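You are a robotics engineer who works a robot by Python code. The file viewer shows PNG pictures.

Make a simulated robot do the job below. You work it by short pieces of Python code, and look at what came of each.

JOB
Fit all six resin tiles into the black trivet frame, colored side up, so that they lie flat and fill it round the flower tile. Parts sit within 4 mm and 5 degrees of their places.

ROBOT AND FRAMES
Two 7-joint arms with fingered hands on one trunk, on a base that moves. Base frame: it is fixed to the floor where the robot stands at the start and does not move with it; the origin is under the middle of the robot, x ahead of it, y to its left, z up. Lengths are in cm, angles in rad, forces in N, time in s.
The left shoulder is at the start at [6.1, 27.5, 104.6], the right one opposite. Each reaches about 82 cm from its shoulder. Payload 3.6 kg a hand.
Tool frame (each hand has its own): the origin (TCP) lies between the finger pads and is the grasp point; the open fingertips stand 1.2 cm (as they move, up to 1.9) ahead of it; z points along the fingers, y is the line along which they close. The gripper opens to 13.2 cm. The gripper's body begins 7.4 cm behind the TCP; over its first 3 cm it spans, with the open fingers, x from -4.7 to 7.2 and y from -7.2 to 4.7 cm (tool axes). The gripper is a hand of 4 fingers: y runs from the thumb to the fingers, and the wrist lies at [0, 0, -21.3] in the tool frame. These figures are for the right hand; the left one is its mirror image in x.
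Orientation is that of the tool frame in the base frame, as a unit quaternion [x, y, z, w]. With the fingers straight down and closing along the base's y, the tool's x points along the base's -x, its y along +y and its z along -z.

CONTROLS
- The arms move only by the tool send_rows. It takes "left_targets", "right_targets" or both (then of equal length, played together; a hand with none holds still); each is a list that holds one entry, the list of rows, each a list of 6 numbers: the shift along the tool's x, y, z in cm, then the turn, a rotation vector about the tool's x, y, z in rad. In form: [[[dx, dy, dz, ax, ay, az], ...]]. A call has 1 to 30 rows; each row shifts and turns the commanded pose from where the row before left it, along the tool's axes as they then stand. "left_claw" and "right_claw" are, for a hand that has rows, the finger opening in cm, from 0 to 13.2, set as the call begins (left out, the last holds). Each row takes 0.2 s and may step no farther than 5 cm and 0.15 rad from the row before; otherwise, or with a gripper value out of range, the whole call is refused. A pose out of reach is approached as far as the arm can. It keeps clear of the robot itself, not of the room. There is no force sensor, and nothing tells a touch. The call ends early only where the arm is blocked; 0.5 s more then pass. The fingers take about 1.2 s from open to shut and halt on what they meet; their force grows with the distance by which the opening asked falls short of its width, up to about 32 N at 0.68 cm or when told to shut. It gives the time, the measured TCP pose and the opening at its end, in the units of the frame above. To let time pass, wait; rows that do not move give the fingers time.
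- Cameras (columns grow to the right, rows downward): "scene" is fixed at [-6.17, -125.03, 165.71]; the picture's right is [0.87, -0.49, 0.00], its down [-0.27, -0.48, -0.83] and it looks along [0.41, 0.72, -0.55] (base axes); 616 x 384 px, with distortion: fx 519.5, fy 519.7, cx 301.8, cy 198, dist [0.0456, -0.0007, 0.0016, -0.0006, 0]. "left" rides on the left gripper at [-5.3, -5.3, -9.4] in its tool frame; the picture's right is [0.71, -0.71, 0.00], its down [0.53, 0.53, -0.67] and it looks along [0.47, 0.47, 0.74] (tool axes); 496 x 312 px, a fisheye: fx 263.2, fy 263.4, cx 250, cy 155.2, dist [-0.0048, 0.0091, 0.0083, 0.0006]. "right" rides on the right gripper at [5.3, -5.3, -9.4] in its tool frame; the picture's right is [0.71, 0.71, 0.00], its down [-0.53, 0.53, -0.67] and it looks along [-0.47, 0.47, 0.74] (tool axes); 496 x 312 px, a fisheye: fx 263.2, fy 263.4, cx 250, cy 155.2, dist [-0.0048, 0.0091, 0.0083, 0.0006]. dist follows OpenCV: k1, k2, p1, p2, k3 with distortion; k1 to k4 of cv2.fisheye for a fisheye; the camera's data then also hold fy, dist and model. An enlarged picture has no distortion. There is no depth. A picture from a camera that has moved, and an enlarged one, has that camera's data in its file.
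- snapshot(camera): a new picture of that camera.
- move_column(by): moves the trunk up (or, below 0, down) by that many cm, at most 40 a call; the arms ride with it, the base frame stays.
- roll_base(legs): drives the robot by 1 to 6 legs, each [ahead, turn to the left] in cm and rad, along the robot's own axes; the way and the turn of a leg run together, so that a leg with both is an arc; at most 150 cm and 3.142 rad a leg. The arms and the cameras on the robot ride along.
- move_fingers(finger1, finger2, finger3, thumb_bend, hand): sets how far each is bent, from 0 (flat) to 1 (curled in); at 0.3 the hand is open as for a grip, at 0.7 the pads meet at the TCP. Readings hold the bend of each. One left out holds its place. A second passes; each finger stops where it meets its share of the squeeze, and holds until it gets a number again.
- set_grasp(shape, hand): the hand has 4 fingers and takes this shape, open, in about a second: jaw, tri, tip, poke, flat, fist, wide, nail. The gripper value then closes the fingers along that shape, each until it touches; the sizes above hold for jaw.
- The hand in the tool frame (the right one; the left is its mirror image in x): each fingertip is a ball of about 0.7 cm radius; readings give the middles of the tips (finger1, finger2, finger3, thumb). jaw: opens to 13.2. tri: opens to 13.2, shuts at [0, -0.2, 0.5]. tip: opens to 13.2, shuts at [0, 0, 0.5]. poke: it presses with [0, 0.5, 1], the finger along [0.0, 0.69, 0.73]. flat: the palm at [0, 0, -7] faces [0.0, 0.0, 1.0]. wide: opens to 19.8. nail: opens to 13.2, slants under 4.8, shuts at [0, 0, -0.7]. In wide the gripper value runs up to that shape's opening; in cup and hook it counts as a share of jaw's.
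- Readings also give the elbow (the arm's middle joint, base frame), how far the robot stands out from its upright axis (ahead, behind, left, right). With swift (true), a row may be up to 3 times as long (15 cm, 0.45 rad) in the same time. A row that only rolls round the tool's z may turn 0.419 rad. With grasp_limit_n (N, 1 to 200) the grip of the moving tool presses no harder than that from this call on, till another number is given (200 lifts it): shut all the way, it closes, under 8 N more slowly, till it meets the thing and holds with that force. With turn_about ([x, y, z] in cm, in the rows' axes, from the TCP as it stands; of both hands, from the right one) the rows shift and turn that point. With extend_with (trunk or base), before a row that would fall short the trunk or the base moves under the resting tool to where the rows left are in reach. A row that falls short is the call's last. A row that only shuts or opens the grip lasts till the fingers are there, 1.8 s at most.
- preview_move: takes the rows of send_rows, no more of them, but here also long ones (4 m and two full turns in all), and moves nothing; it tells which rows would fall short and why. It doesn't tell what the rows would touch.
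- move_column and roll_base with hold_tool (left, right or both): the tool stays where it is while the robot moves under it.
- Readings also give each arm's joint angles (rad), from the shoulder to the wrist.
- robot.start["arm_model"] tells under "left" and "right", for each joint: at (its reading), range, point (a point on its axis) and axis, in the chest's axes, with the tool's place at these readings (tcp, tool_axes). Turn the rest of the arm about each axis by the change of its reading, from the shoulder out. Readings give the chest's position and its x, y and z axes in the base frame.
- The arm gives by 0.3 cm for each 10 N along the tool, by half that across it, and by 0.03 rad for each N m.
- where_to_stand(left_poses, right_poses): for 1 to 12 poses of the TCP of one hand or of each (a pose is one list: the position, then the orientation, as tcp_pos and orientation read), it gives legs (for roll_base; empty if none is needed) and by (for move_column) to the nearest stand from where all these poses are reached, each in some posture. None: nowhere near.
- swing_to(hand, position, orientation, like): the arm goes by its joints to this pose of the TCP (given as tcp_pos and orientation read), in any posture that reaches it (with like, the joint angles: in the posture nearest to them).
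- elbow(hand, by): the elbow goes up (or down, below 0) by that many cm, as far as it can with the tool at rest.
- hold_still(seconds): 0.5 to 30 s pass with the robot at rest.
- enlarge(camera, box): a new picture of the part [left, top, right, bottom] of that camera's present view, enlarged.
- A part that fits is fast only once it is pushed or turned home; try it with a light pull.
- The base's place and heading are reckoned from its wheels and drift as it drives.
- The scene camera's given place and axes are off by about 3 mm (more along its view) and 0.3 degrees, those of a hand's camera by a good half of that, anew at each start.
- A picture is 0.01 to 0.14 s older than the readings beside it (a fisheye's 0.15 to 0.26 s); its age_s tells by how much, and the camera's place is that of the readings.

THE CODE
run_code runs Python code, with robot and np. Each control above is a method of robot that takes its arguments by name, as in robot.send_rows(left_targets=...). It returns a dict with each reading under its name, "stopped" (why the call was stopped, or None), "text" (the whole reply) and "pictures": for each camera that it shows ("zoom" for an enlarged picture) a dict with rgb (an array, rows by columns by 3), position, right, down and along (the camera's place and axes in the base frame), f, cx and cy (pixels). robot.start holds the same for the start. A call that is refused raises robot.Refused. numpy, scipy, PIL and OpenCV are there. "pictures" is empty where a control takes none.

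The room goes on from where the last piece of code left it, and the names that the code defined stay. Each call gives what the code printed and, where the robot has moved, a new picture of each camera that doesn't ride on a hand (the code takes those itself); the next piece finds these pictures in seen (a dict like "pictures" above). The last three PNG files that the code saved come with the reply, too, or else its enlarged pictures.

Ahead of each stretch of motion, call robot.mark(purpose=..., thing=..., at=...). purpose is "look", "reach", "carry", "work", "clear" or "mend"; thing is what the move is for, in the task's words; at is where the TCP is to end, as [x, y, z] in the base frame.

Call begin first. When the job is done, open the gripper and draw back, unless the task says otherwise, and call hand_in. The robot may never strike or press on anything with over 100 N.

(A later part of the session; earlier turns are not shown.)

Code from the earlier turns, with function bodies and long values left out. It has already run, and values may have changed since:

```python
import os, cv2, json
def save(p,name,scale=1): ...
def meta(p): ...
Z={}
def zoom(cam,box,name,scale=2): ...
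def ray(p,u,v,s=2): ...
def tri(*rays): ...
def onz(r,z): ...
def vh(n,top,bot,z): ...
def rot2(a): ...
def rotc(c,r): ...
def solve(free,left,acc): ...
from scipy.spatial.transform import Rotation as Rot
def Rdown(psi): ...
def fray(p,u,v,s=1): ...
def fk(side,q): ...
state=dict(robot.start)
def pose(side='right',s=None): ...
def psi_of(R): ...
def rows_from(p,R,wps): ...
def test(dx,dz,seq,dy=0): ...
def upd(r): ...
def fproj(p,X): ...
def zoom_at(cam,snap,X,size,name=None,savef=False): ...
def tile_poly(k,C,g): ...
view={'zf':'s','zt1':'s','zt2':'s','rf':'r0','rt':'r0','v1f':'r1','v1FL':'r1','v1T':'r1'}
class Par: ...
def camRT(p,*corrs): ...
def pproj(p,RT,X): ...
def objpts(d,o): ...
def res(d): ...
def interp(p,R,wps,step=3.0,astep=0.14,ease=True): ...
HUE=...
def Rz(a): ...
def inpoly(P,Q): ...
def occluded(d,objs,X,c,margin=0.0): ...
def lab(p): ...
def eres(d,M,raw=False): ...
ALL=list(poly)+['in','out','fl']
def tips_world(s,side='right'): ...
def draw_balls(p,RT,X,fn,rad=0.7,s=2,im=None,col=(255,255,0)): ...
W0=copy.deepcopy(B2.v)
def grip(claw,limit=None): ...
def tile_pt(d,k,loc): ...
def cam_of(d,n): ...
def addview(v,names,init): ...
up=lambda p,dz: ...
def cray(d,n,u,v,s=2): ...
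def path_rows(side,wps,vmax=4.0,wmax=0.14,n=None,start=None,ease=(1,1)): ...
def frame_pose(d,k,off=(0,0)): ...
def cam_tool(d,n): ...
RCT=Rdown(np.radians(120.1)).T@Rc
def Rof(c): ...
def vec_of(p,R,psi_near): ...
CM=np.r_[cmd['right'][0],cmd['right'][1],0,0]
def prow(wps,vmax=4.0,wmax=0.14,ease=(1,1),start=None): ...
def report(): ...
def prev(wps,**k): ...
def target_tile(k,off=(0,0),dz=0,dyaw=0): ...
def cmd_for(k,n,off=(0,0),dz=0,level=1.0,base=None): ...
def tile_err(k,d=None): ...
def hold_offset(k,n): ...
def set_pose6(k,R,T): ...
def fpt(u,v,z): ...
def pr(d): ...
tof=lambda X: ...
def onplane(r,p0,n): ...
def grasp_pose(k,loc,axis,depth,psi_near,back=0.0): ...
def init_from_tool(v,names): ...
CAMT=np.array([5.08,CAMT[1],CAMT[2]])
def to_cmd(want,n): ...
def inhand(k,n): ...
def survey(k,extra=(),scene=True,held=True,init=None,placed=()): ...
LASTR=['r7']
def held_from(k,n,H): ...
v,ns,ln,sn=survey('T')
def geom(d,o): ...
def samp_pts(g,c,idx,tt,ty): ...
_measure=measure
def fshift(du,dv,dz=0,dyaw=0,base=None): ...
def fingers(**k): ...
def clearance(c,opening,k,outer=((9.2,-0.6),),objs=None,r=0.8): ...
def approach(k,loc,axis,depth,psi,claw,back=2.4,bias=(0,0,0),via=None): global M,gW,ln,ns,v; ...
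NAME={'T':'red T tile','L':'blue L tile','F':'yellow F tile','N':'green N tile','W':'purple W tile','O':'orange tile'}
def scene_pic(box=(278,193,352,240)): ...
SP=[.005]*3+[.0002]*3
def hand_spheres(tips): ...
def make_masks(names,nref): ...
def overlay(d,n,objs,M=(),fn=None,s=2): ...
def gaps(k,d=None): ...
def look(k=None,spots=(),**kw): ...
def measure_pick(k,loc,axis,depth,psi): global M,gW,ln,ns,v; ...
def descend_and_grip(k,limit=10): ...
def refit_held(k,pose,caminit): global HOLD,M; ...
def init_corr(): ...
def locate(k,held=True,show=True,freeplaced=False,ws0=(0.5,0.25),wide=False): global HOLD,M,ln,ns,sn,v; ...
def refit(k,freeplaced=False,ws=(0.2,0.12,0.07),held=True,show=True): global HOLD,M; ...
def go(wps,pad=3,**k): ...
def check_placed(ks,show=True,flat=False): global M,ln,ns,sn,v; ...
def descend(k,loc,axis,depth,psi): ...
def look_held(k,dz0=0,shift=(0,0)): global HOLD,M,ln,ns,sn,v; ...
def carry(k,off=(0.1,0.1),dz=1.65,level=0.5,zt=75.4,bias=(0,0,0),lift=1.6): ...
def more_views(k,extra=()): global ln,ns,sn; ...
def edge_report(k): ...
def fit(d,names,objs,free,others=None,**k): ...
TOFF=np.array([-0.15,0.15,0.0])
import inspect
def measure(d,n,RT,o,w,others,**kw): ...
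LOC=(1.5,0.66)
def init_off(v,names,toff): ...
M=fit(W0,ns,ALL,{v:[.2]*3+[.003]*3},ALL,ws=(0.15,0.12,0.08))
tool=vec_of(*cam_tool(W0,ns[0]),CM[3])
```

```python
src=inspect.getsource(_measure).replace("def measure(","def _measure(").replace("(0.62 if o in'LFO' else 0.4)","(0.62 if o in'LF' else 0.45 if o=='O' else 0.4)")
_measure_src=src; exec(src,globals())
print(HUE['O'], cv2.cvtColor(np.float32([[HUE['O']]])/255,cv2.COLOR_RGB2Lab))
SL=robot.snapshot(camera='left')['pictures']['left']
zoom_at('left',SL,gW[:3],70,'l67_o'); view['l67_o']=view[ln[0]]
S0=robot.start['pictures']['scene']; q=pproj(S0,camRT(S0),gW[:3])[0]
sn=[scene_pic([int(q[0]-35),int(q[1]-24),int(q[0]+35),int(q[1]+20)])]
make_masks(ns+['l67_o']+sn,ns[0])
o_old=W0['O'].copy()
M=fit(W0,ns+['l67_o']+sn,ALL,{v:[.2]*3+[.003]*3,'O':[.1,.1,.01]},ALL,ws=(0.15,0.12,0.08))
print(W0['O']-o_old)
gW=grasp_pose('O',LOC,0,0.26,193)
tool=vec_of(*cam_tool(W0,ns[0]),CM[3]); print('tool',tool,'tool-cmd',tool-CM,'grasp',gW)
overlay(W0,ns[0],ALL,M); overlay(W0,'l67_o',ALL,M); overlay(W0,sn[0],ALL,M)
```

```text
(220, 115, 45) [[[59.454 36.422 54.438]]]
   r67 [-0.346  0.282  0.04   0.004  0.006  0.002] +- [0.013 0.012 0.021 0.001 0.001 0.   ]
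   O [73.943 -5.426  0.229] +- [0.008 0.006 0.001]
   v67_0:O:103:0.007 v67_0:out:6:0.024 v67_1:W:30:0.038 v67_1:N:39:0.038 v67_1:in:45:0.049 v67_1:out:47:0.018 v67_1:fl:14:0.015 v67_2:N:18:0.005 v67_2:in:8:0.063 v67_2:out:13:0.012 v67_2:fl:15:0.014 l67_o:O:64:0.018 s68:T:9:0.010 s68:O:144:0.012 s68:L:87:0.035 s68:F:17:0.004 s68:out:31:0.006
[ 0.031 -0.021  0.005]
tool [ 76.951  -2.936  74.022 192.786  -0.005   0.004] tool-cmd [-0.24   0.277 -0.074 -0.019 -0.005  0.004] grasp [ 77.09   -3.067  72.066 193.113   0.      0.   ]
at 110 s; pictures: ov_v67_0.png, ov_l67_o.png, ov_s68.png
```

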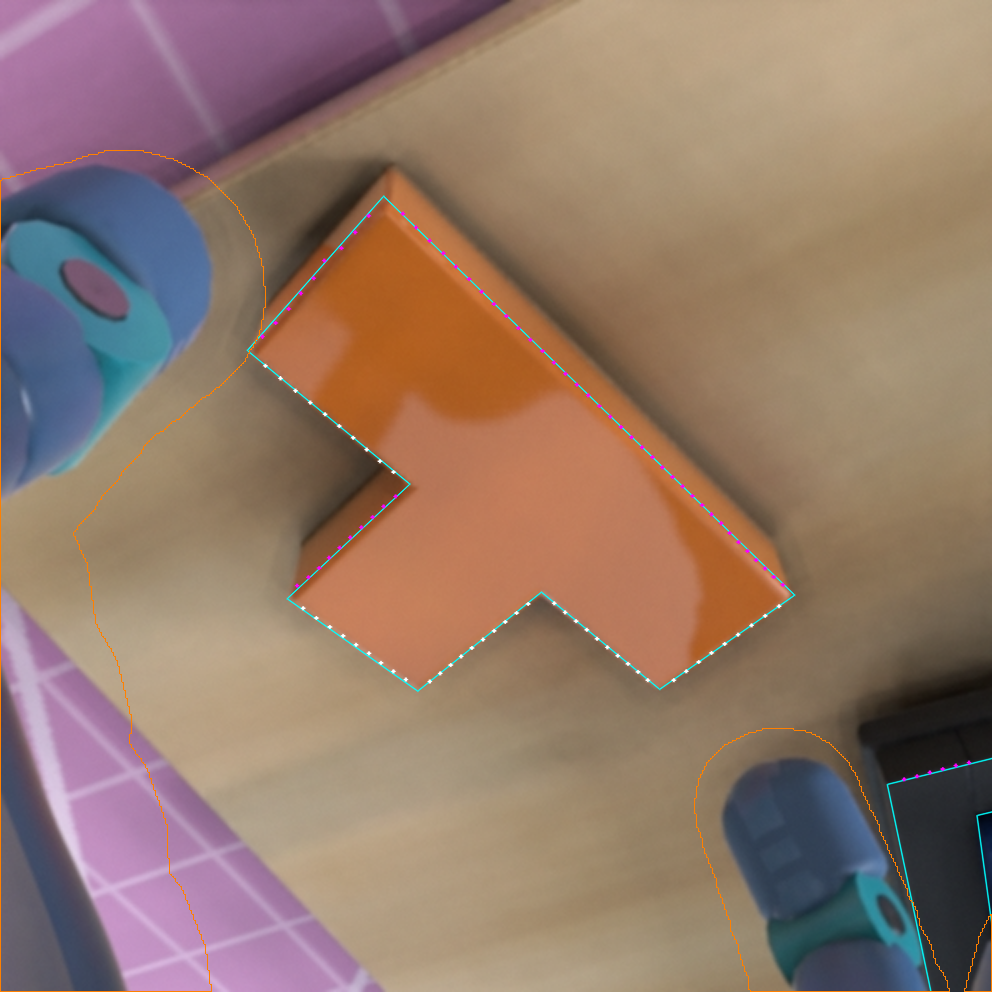

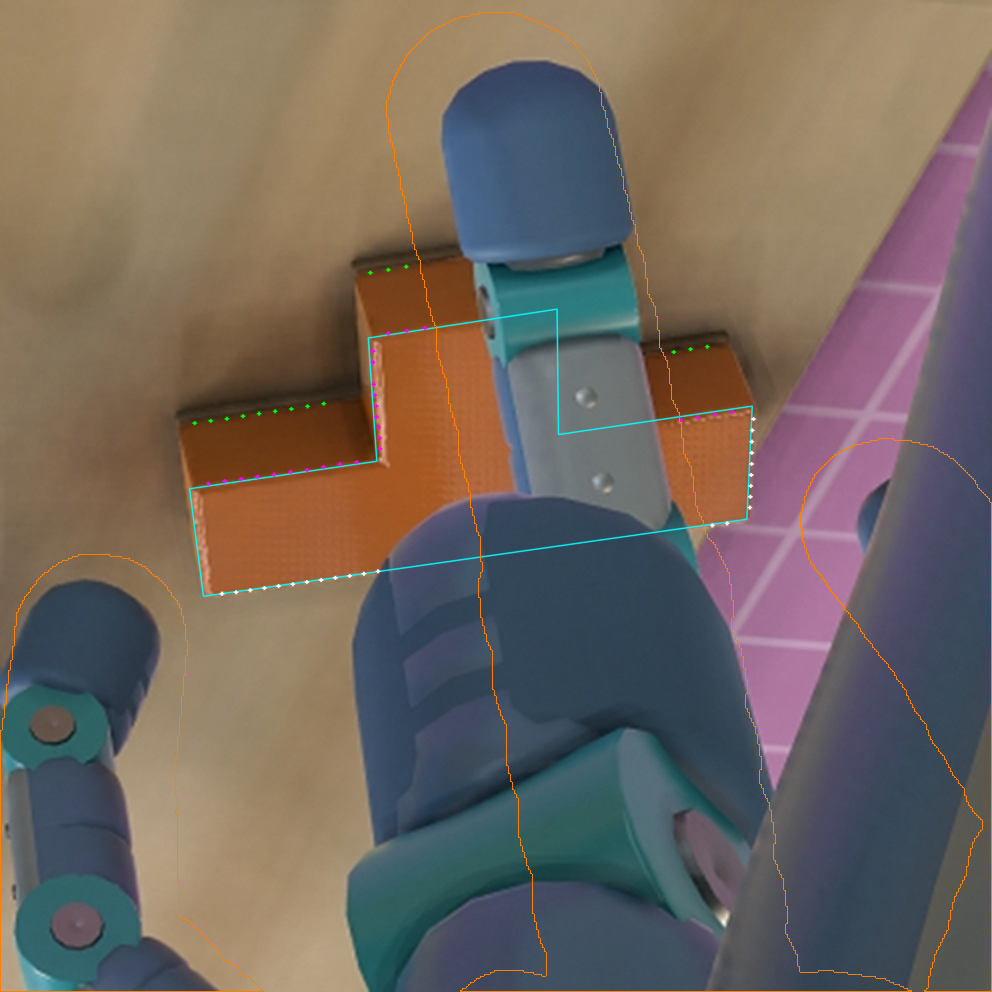

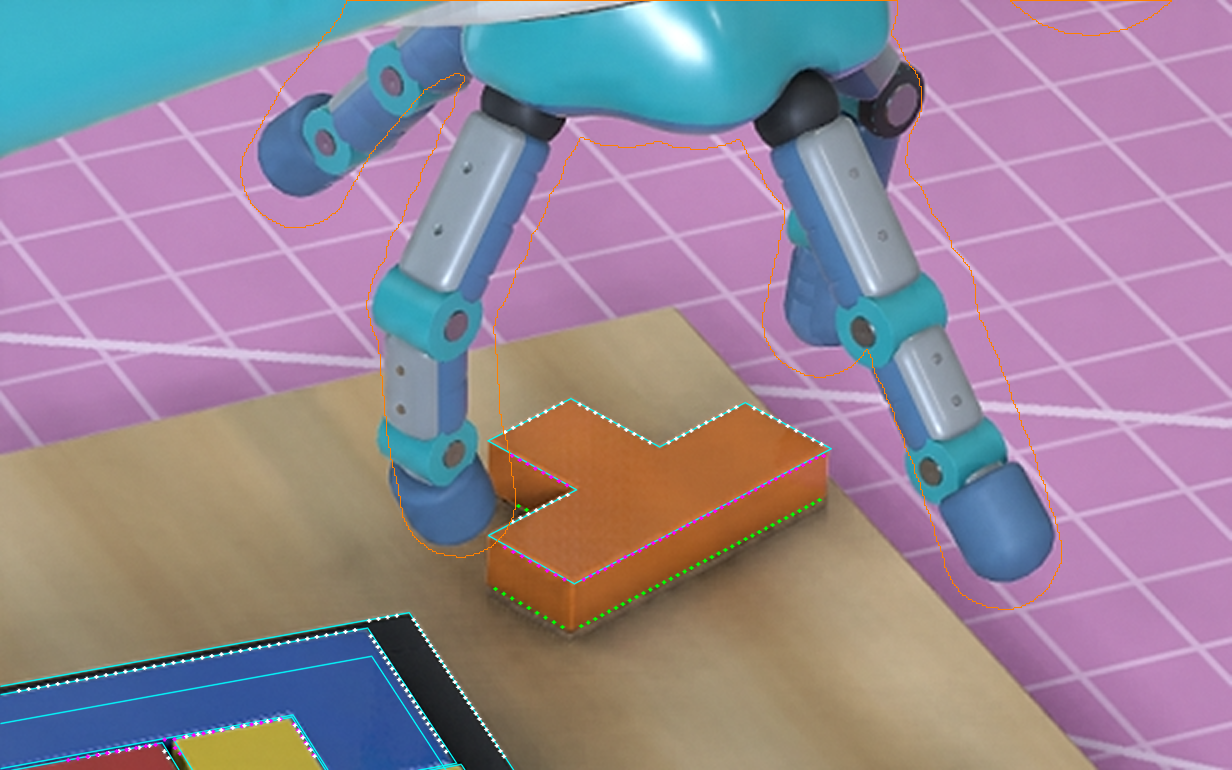

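```python
def measure_pick2(k,toff):
    global v,ns,ln,M,sn
    S=robot.snapshot(camera='right')['pictures']['right']; spots=[(gW[:3],230)]; cs=[fproj(S,gW[:3])[0]]
    for o in ALL:
        P,R,T,_,_=geom(W0,o); X=T+R@np.r_[P.mean(0),0]; q=fproj(S,X)[0]
        if 0<q[0]<496 and 0<q[1]<250 and all(np.abs(q-c).max()>55 for c in cs): spots.append((X,130)); cs.append(q)
    v,ns,ln=look(k,spots); init_off(v,ns,toff); LASTR[0]=v; make_masks(ns,ns[0])
    M=fit(W0,ns,[k],{v:[.2]*3+[.003]*3},ALL,ws=(0.25,0.15),verbose=False,types=(0,))
    M=fit(W0,ns,ALL,{v:[.2]*3+[.003]*3},ALL,ws=(0.15,0.12,0.08))
    tool=vec_of(*cam_tool(W0,ns[0]),CM[3]); print('tool',tool,'tool-cmd',tool-CM,'grasp',gW)
    overlay(W0,ns[0],ALL,M); inhand(k,ns[0])
g=to_cmd(gW,ns[0]); g[4:]=0; 
# the hand's offset from its command is usually a little smaller after a short move
g[:2]+=[-0.03,0.06]; g[2]-=0.03
g1=g.copy(); g1[2]+=1.3; print(g)
go([g1,g],vmax=1.0); measure_pick2('O',(-0.2,0.22,-0.04))
```

```text
[ 77.3    -3.284  72.111 193.132   0.      0.   ]
t 111.4 cmd [ 77.3    -3.284  72.111 193.132   0.      0.   ] | read [ 77.17   -3.27   72.15  193.235  -0.      0.003] w 8.46 q [1.656, 0.321, -1.656, 1.021, -1.372, 1.244, 0.766] tips [0.02, 4.85, 0.48] [0.05, -4.97, 0.49]
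   r69 [-0.532  0.211  0.066  0.007  0.004  0.002] +- [0.01  0.009 0.016 0.001 0.001 0.   ]
   v69_0:O:82:0.007 v69_0:out:6:0.028 v69_1:W:48:0.038 v69_1:N:64:0.024 v69_1:F:16:0.015 v69_1:in:39:0.047 v69_1:out:32:0.026 v69_1:fl:37:0.020 v69_2:W:9:0.004 v69_2:N:22:0.026 v69_2:out:6:0.024 v69_2:fl:15:0.018
tool [ 77.08   -3.033  72.151 193.231  -0.003   0.004] tool-cmd [-0.221  0.251  0.041  0.099 -0.003  0.004] grasp [ 77.09   -3.067  72.066 193.113   0.      0.   ]
tcp in tile (cells) [1.499 0.675] ball depth 0.1749158874911143 normal in tool [ 0.004  0.003 -1.   ] yaw 0.11811745306350474
at 111 s; pictures: scene, ov_v69_0.png
```

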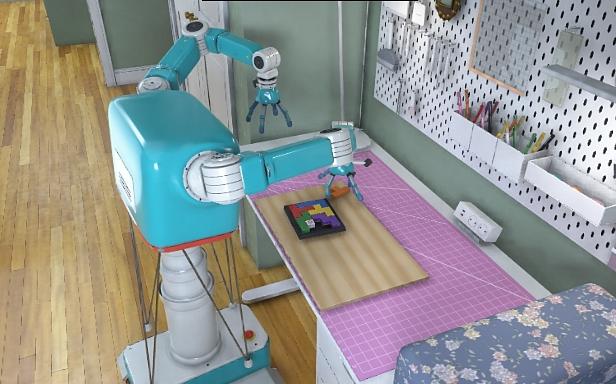

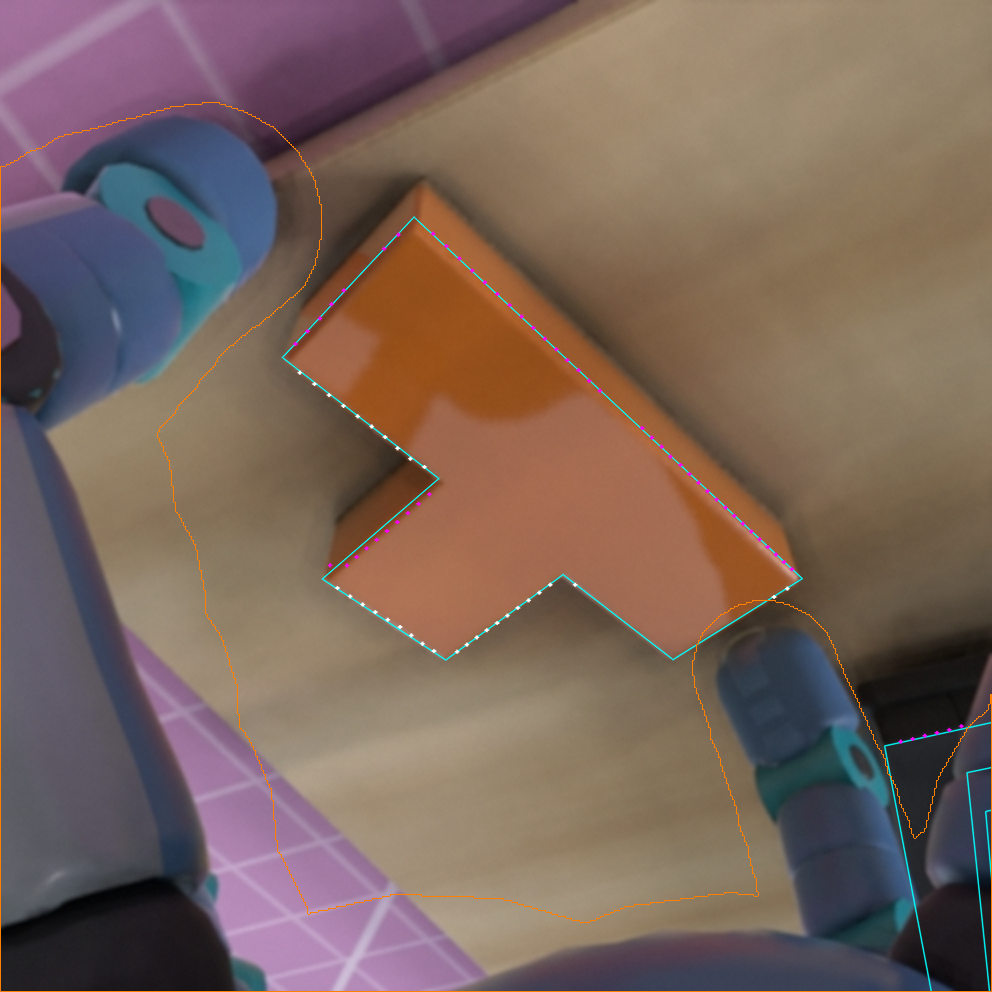

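```python
go([fshift(0,0,-0.085)],vmax=0.3,pad=1)
grip(0,10)
fingers(finger1=0.0,finger3=0.0)
robot.mark(purpose='carry',thing=NAME['O'],at=[60.0,-17.0,74.2])
go([fshift(0,0,1.0)],vmax=0.6)
print(state['right_bend'],state['right_fingertips'])
look_held('O',1.0)
```

```text
t 112.3 cmd [ 77.3    -3.284  72.026 193.132   0.      0.   ] | read [ 77.32   -3.28   72.13  193.235  -0.002   0.001] w 8.46 q [1.655, 0.319, -1.656, 1.014, -1.374, 1.243, 0.763] tips [0.02, 4.85, 0.48] [0.05, -4.97, 0.49]
t 113.8 cmd [ 77.3    -3.284  72.026 193.132   0.      0.   ] | read [ 77.31   -3.26   72.11  193.235  -0.      0.003] w 6.56 q [1.655, 0.319, -1.656, 1.016, -1.374, 1.243, 0.763] tips [0.01, 4.02, 0.54] [-0.04, -3.85, 0.52]
t 114.8 w 8.38 bend [0.11, 0.5, 0.16, 0.5] tips [[8.98, -0.07, -0.27], [0.01, 4.02, 0.54], [-8.56, 0.02, -0.05], [-0.04, -3.85, 0.52]] fingers
t 116.4 cmd [ 77.3    -3.284  73.026 193.132   0.      0.   ] | read [ 77.38   -3.18   73.07  193.235  -0.002   0.001] w 8.2 q [1.67, 0.33, -1.649, 1.028, -1.367, 1.257, 0.766] tips [0.01, 4.02, 0.54] [-0.04, -3.85, 0.52]
[0.13, 0.5, 0.16, 0.5] [[8.92, -0.02, -0.34], [0.01, 4.02, 0.54], [-8.59, 0.08, -0.13], [-0.04, -3.85, 0.52]]
[-0.7    0.197 -0.042  0.006  0.004  0.001] [74.203 -5.041  0.22  72.561 -0.009 -0.01 ]
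tcp in tile (cells) [1.564 0.602] ball depth 0.13969526865558252 normal in tool [-0.009  0.01  -1.   ] yaw 0.5152530125516108
at 116 s; pictures: scene, ov_v70_0.png, ov_s71.png
```

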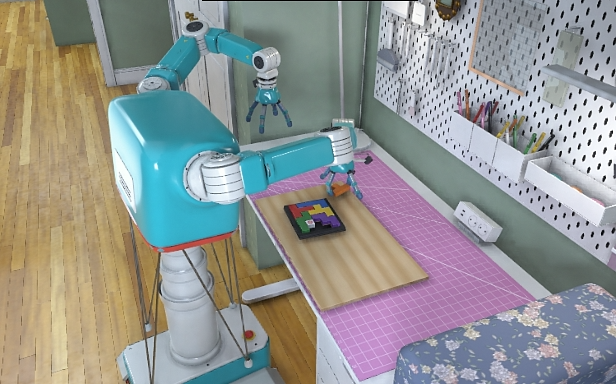

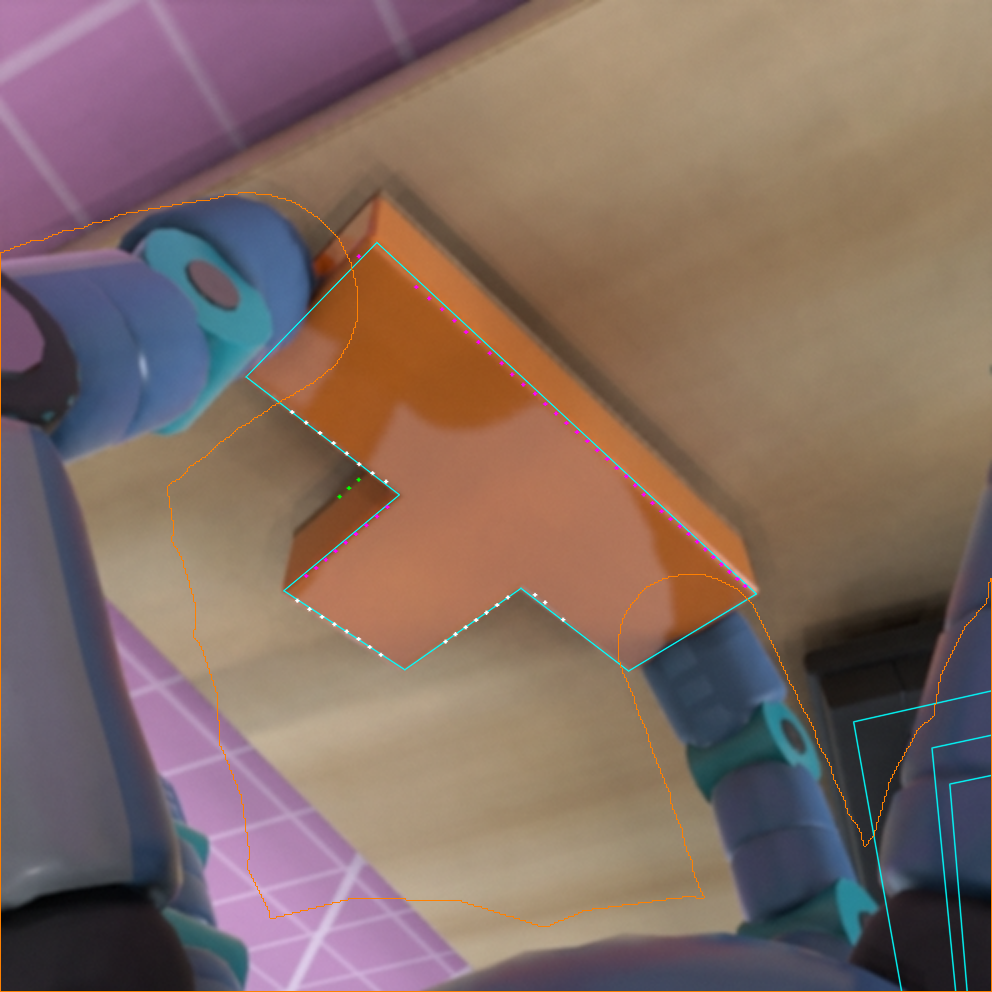

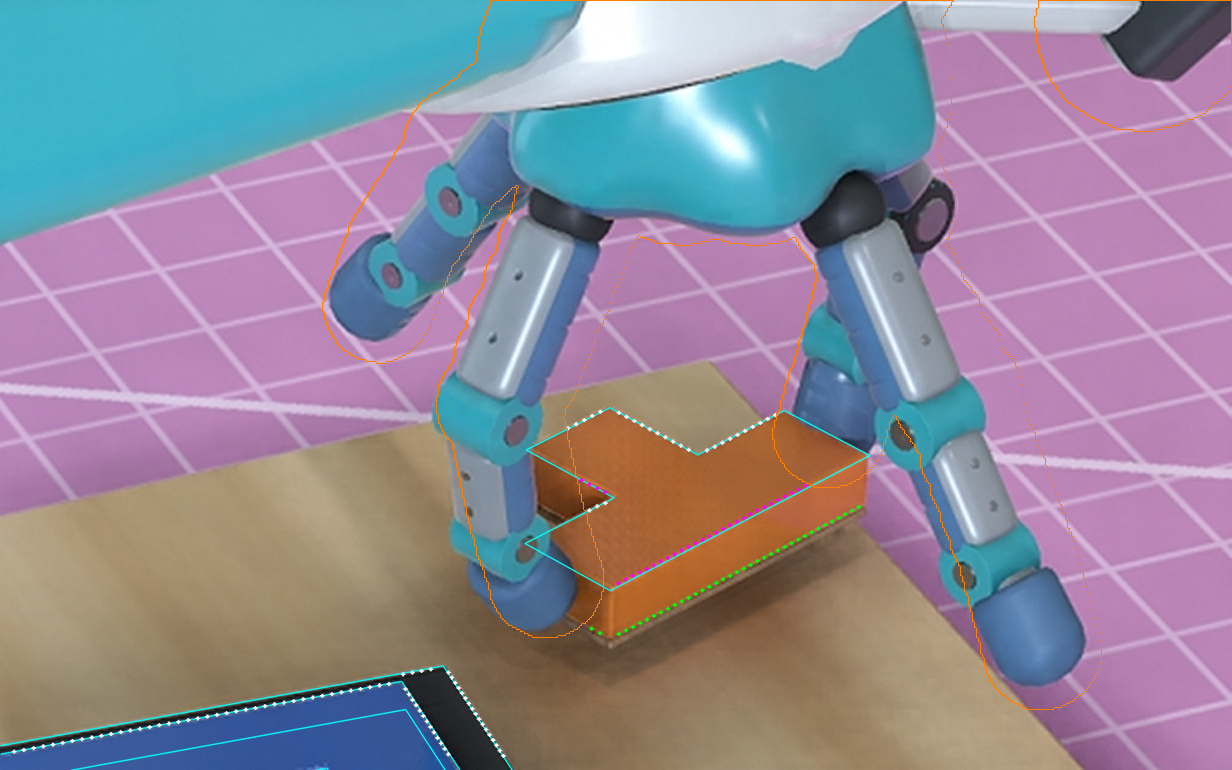

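```python
W0['O']=np.r_[73.943+0.1,-5.426+0.1,0.229,W0['zt'][0]+0.95,0,0]
init_off(v,ns,(-0.1,0.33,0.04)); make_masks(ns+ln+sn,ns[0])
ST=[o for o in ALL if o!='O']
M=fit(W0,ns,ST,{v:[.15]*3+[.002]*3},ALL,ws=(0.3,0.2,0.12))
print(vec_of(*cam_tool(W0,ns[0]),CM[3])-CM)
overlay(W0,ns[0],ALL,M); overlay(W0,ns[1],ALL,M); overlay(W0,sn[0],ALL,M)
```

```text
   r70 [-0.298  0.424  0.119  0.006  0.008  0.   ] +- [0.047 0.032 0.041 0.001 0.001 0.001]
   v70_0:out:8:0.012 v70_1:W:46:0.033 v70_1:N:54:0.015 v70_1:F:13:0.018 v70_1:in:47:0.050 v70_1:out:41:0.020 v70_1:fl:32:0.016 v70_2:N:13:0.011 v70_2:out:8:0.014 v70_2:fl:10:0.015
[-0.219  0.238 -0.048  0.189 -0.004  0.004]
at 116 s; pictures: ov_v70_0.png, ov_v70_1.png, ov_s71.png
```

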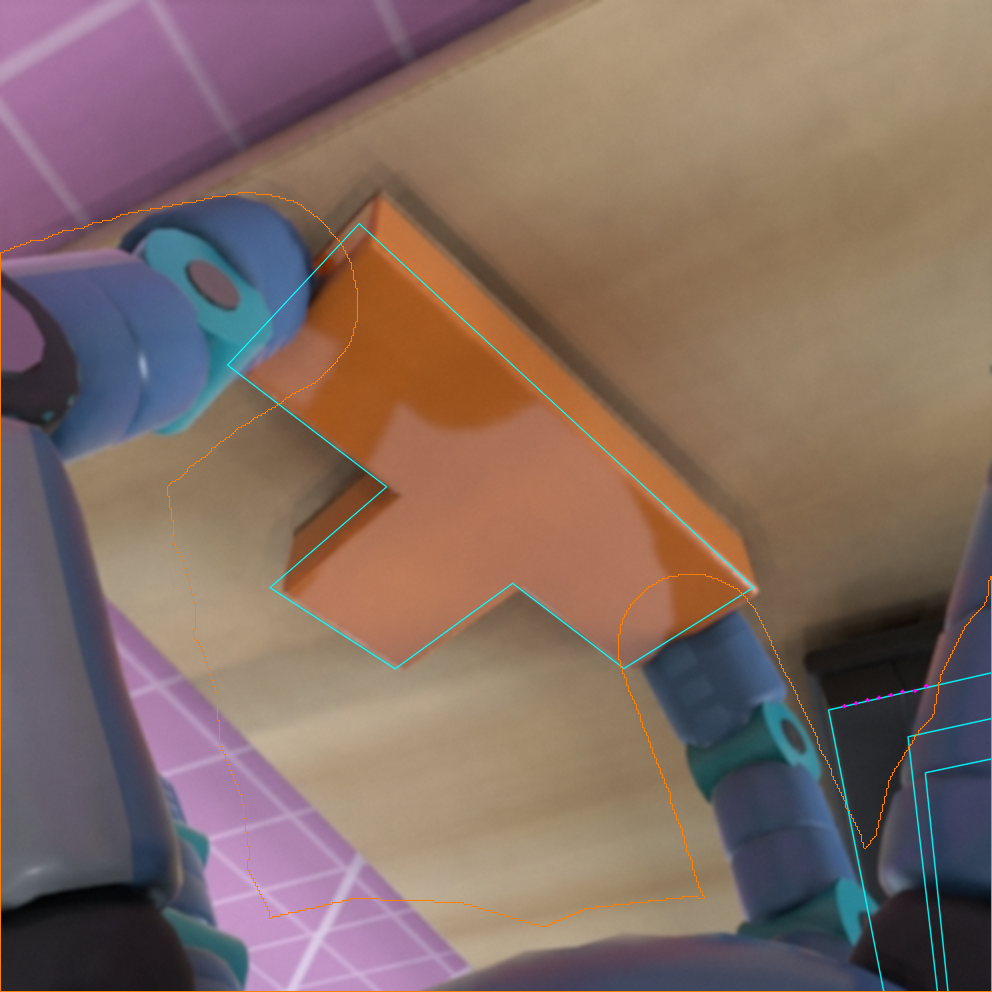

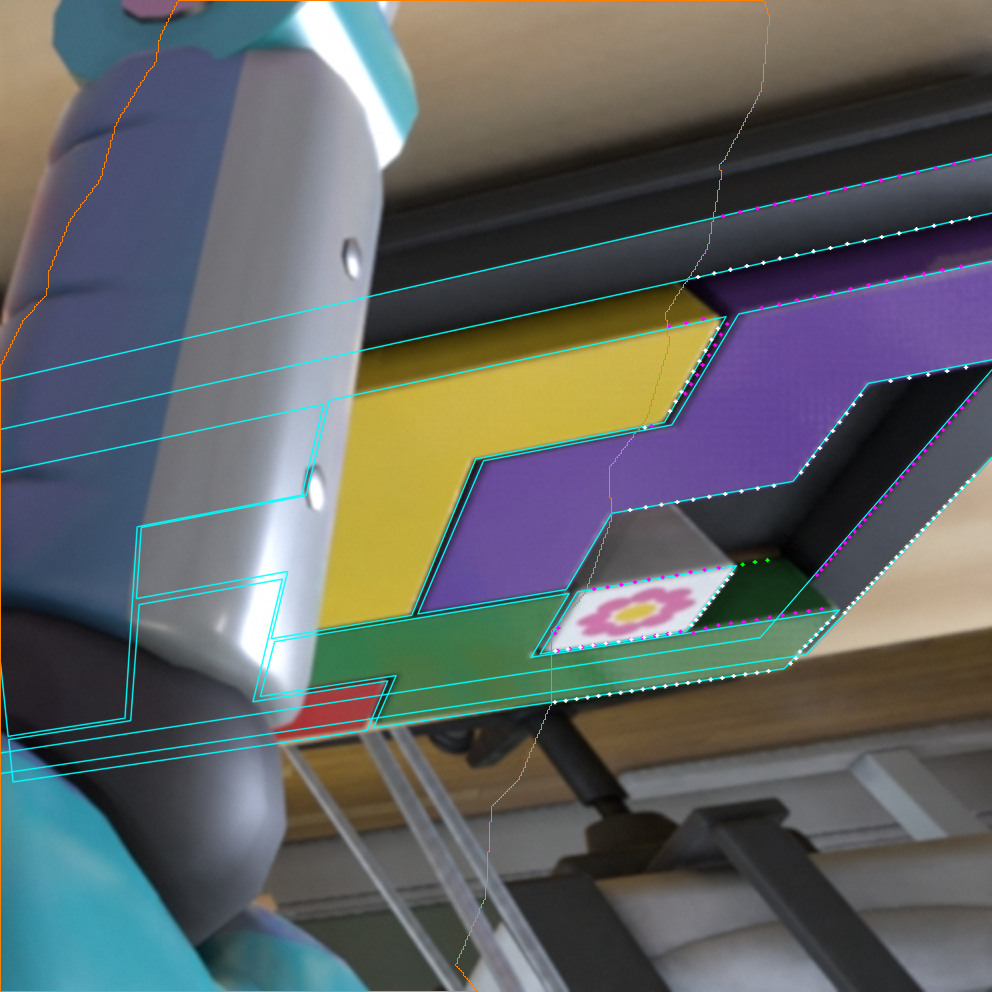

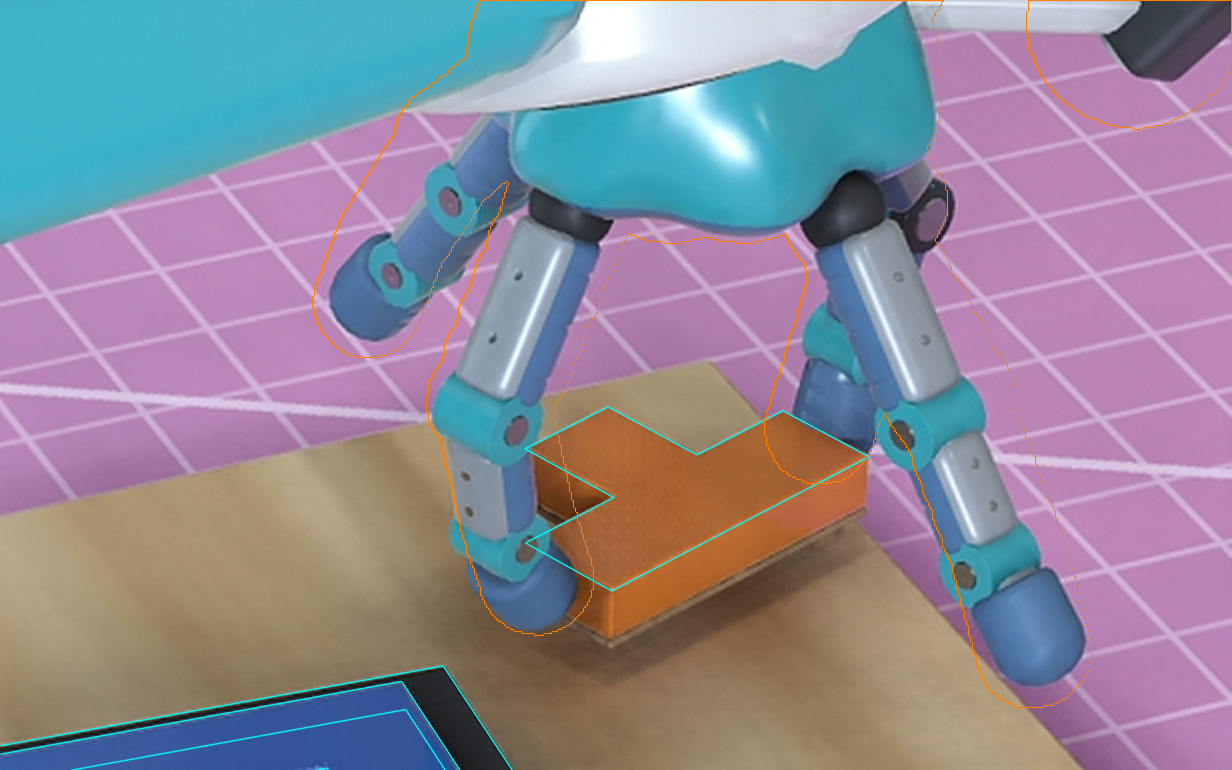

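```python
SL=robot.snapshot(camera='left')['pictures']['left']
zoom_at('left',SL,gW[:3]+[0,0,0.8],70,'l70_o'); view['l70_o']=view[ln[0]]; ln.append('l70_o')
make_masks(ns+ln+sn,ns[0])
M=fit(W0,ns+ln+sn,['O'],{'O':[.2,.2,.03,.15,.02,.02]},ALL,ws=(0.35,0.25,0.15),types=(0,2))
M=fit(W0,ns+ln+sn,ALL,{v:[.1]*3+[.002]*3,sn[0]:SP,view[ln[0]]:[.06]*3+[.0012]*3,'O':[.1,.1,.03,.1,.02,.02]},ALL,ws=(0.15,0.08))
print(vec_of(*cam_tool(W0,ns[0]),CM[3])-CM)
inhand('O',ns[0]); HOLD=hold_offset('O',ns[0]); overlay(W0,ns[0],ALL,M); overlay(W0,'l70_o',ALL,M); overlay(W0,sn[0],ALL,M); edge_report('O')
```

```text
O [73.984 -5.424  0.23  72.813 -0.004 -0.004] +- [0.015 0.011 0.002 0.005 0.003 0.002]
   v70_0:O:25:0.020 l70_o:O:28:0.006 s71:O:67:0.009
   r70 [-0.346  0.422  0.062  0.008  0.008  0.001] +- [0.016 0.011 0.021 0.001 0.001 0.001]
   s71 [ 0.096  0.419 -0.3    0.007 -0.003 -0.002] +- [0.005 0.005 0.005 0.    0.    0.   ]
   l70 [ 0.049 -0.122  0.357  0.004 -0.     0.003] +- [0.039 0.019 0.036 0.001 0.001 0.   ]
   O [74.008 -5.397  0.23  72.811 -0.01  -0.005] +- [0.015 0.011 0.002 0.007 0.003 0.002]
   v70_0:O:54:0.011 v70_0:out:8:0.034 v70_1:W:46:0.039 v70_1:N:54:0.018 v70_1:F:13:0.017 v70_1:in:47:0.049 v70_1:out:41:0.013 v70_1:fl:32:0.014 v70_2:N:13:0.014 v70_2:out:7:0.031 v70_2:fl:9:0.013 l70_0:W:124:0.014 l70_0:N:94:0.014 l70_0:T:129:0.004 l70_0:L:85:0.014 l70_0:F:122:0.007 l70_0:in:76:0.009 l70_0:out:124:0.038 l70_0:fl:29:0.036 l70_o:O:50:0.008 s71:O:103:0.009 s71:L:53:0.002 s71:out:21:0.010
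[-0.148  0.255 -0.017  0.138 -0.003  0.006]
tcp in tile (cells) [1.5   0.662] ball depth 0.325090143714059 normal in tool [-0.006  0.005 -1.   ] yaw 0.10954771685368314
v70_0 [(3, 0, 8, -0.011), (5, 0, 8, 0.01), (6, 0, 7, -0.005), (7, 0, 3, 0.017)]
l70_o [(1, 0, 11, 0.003), (3, 2, 5, 0.002), (5, 2, 2, 0.026), (7, 2, 10, 0.007)]
s71 [(3, 0, 8, 0.014), (4, 0, 10, -0.007), (5, 0, 6, -0.002), (7, 0, 5, -0.001), (0, 2, 3, -0.013), (1, 2, 36, -0.007)]
at 116 s; pictures: ov_v70_0.png, ov_l70_o.png, ov_s71.png
```

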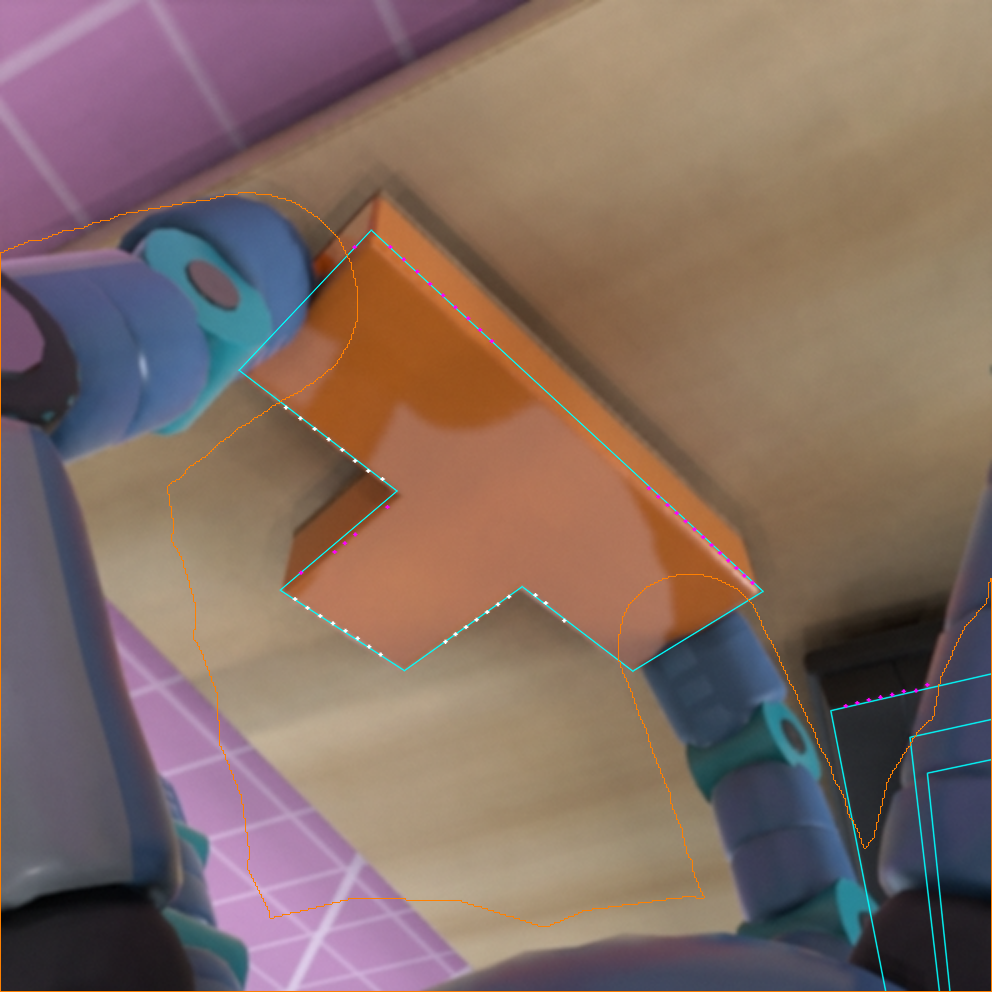

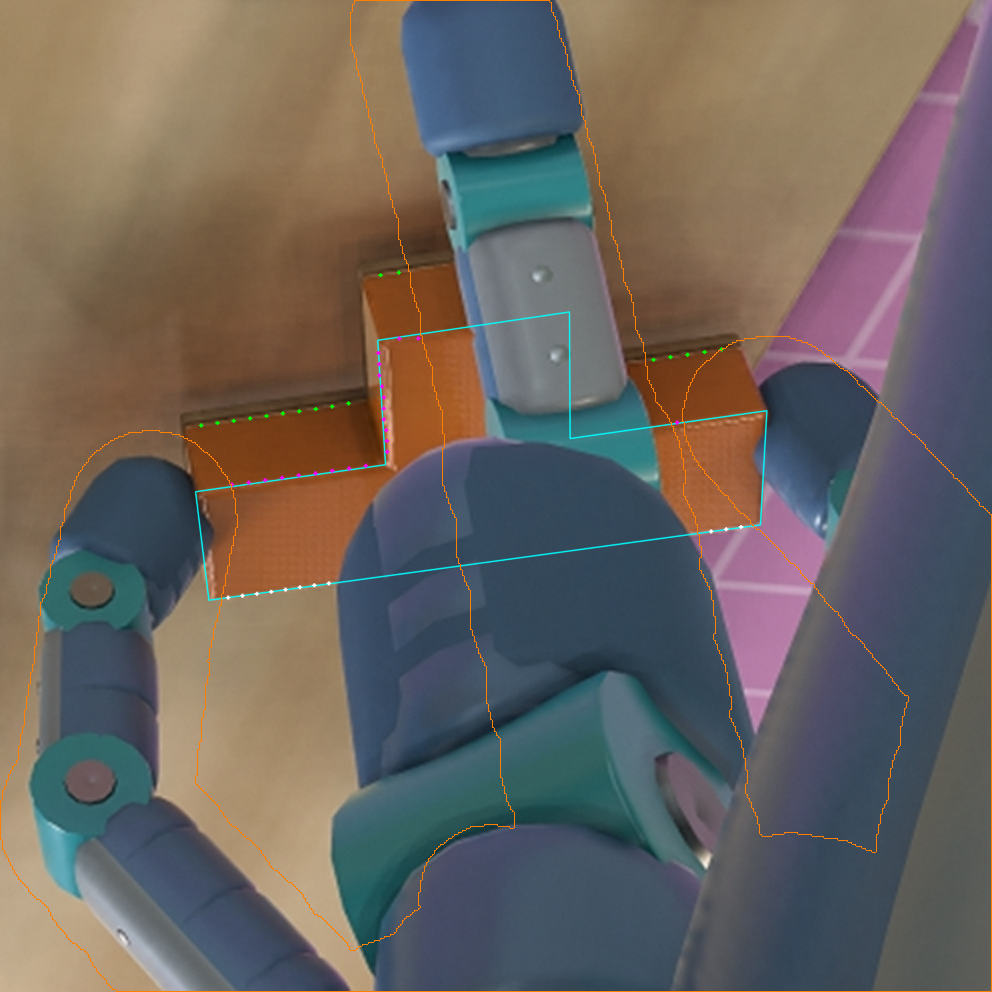

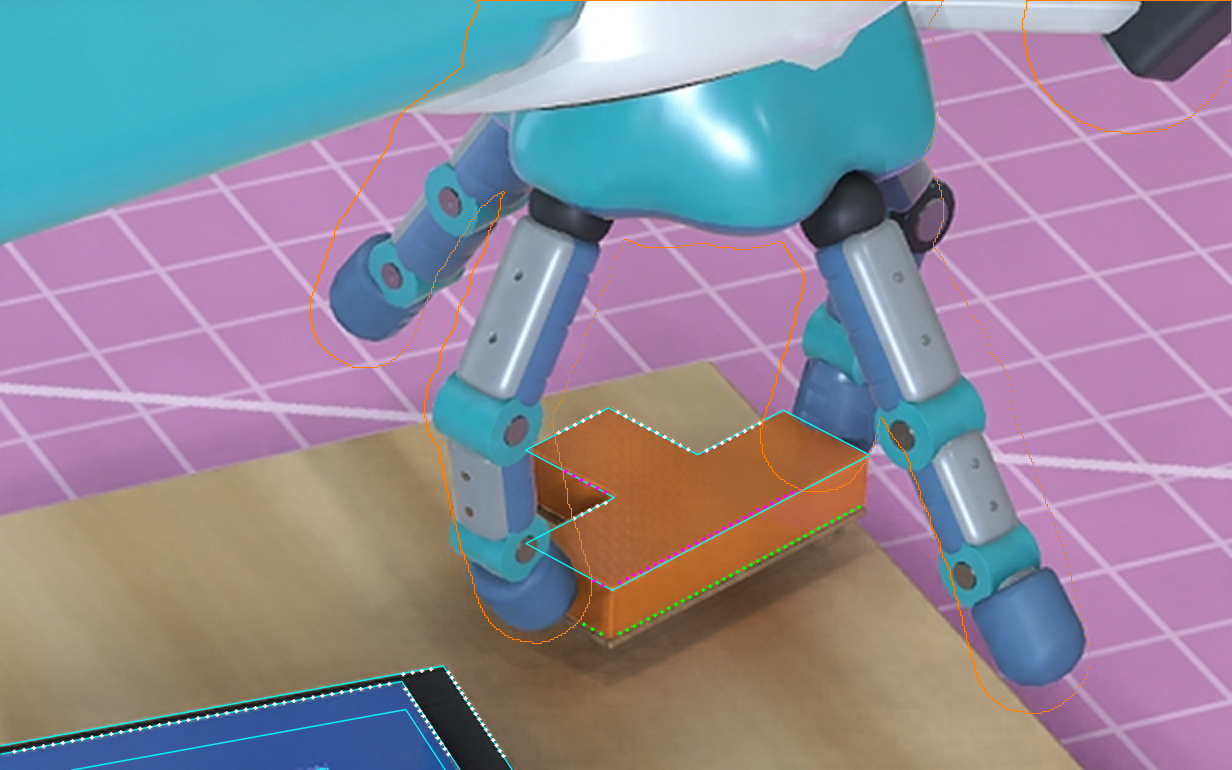

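```python
carry('O',off=(0.04,0.0),dz=1.62,level=1.0,zt=75.3,bias=(0.03,0.08,0),lift=1.5)
TOFF=np.array([-0.17,0.17,0]); init_corr(); locate('O',ws0=(0.35,0.2),wide=True,freeplaced=True)
print(vec_of(*cam_tool(W0,ns[0]),CM[3])-CM)
```

```text
hover [ 60.727 -17.771  74.747 168.58   -0.002  -0.011]
t 119.9 cmd [ 60.727 -17.771  74.747 168.58   -0.002  -0.011] | read [ 60.68  -17.8    74.78  168.877  -0.007  -0.011] w 8.21 q [1.733, 0.979, -1.808, 2.133, -1.593, 1.068, 1.667] tips [0.01, 4.02, 0.54] [-0.04, -3.85, 0.52]
14 [0.12, 0.5, 0.16, 0.51] [[8.92, -0.02, -0.34], [0.01, 4.02, 0.54], [-8.59, 0.08, -0.13], [-0.04, -3.85, 0.52]] [55.25, -43.0, 109.75]
cam [-0.307  0.248  0.063 -0.001  0.005  0.001] left [-0.167 -0.067  0.031]
v72_0:W:26:0.009 v72_0:N:47:0.006 v72_0:T:18:0.005 v72_0:O:36:0.002 v72_0:F:2:0.017 v72_0:in:54:0.010 v72_1:N:17:0.003 v72_1:O:9:0.002 v72_1:in:37:0.009 v72_2:W:24:0.019 v72_2:O:8:0.001 v72_2:in:21:0.014 v72_3:W:10:0.004 v72_3:N:32:0.005 v72_3:T:18:0.005 v72_3:O:6:0.002 v72_4:L:7:0.010 v72_5:W:8:0.004 v72_5:N:46:0.004 v72_5:T:18:0.004 v72_5:O:28:0.002 v72_5:in:6:0.012 v72_6:W:15:0.029 v72_6:L:7:0.010 l72_0:W:43:0.008 l72_0:N:52:0.015 l72_0:T:61:0.009 l72_0:O:20:0.001 l72_0:L:41:0.010 l72_0:F:53:0.002 l72_0:in:55:0.011 s73:W:35:0.005 s73:N:30:0.018 s73:T:31:0.008 s73:O:27:0.013 s73:L:14:0.027 s73:F:18:0.008 s73:in:108:0.048
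tcp in tile (cells) [1.509 0.644] ball depth 0.2917440817927195 normal in tool [-0.004  0.007 -1.   ] yaw 0.1688979238446393
O: du -0.035 dv -0.065 dz 1.565 (1.53..1.60) yaw -0.09 deg tilt [0.626 0.285]
T: du -0.093 dv 0.053 dz 0.013 (0.01..0.01) yaw -0.27 deg tilt [-0.001  0.003]
L: du -0.016 dv 0.055 dz 0.013 (0.01..0.01) yaw 0.10 deg tilt [0.    0.003]
F: du 0.068 dv 0.110 dz 0.012 (0.01..0.01) yaw 0.13 deg tilt [-0.  0.]
N: du -0.014 dv 0.067 dz 0.017 (0.02..0.02) yaw -0.27 deg tilt [0.    0.001]
W: du 0.057 dv 0.106 dz 0.012 (0.01..0.01) yaw -0.22 deg tilt [-0.001  0.   ]
gaps O {'wall': {'S': 0.06}, 'T': {}, 'L': {}, 'F': {}, 'N': {'W': 0.097}, 'W': {'E': 0.195, 'N': 0.27}, 'fl': {'W': 0.063, 'N': 0.128}}
[-0.252  0.079 -0.042  0.105 -0.01  -0.004]
at 120 s; pictures: scene, ov_v72_0.png, ov_l72_0.png, ov_s73.png
```

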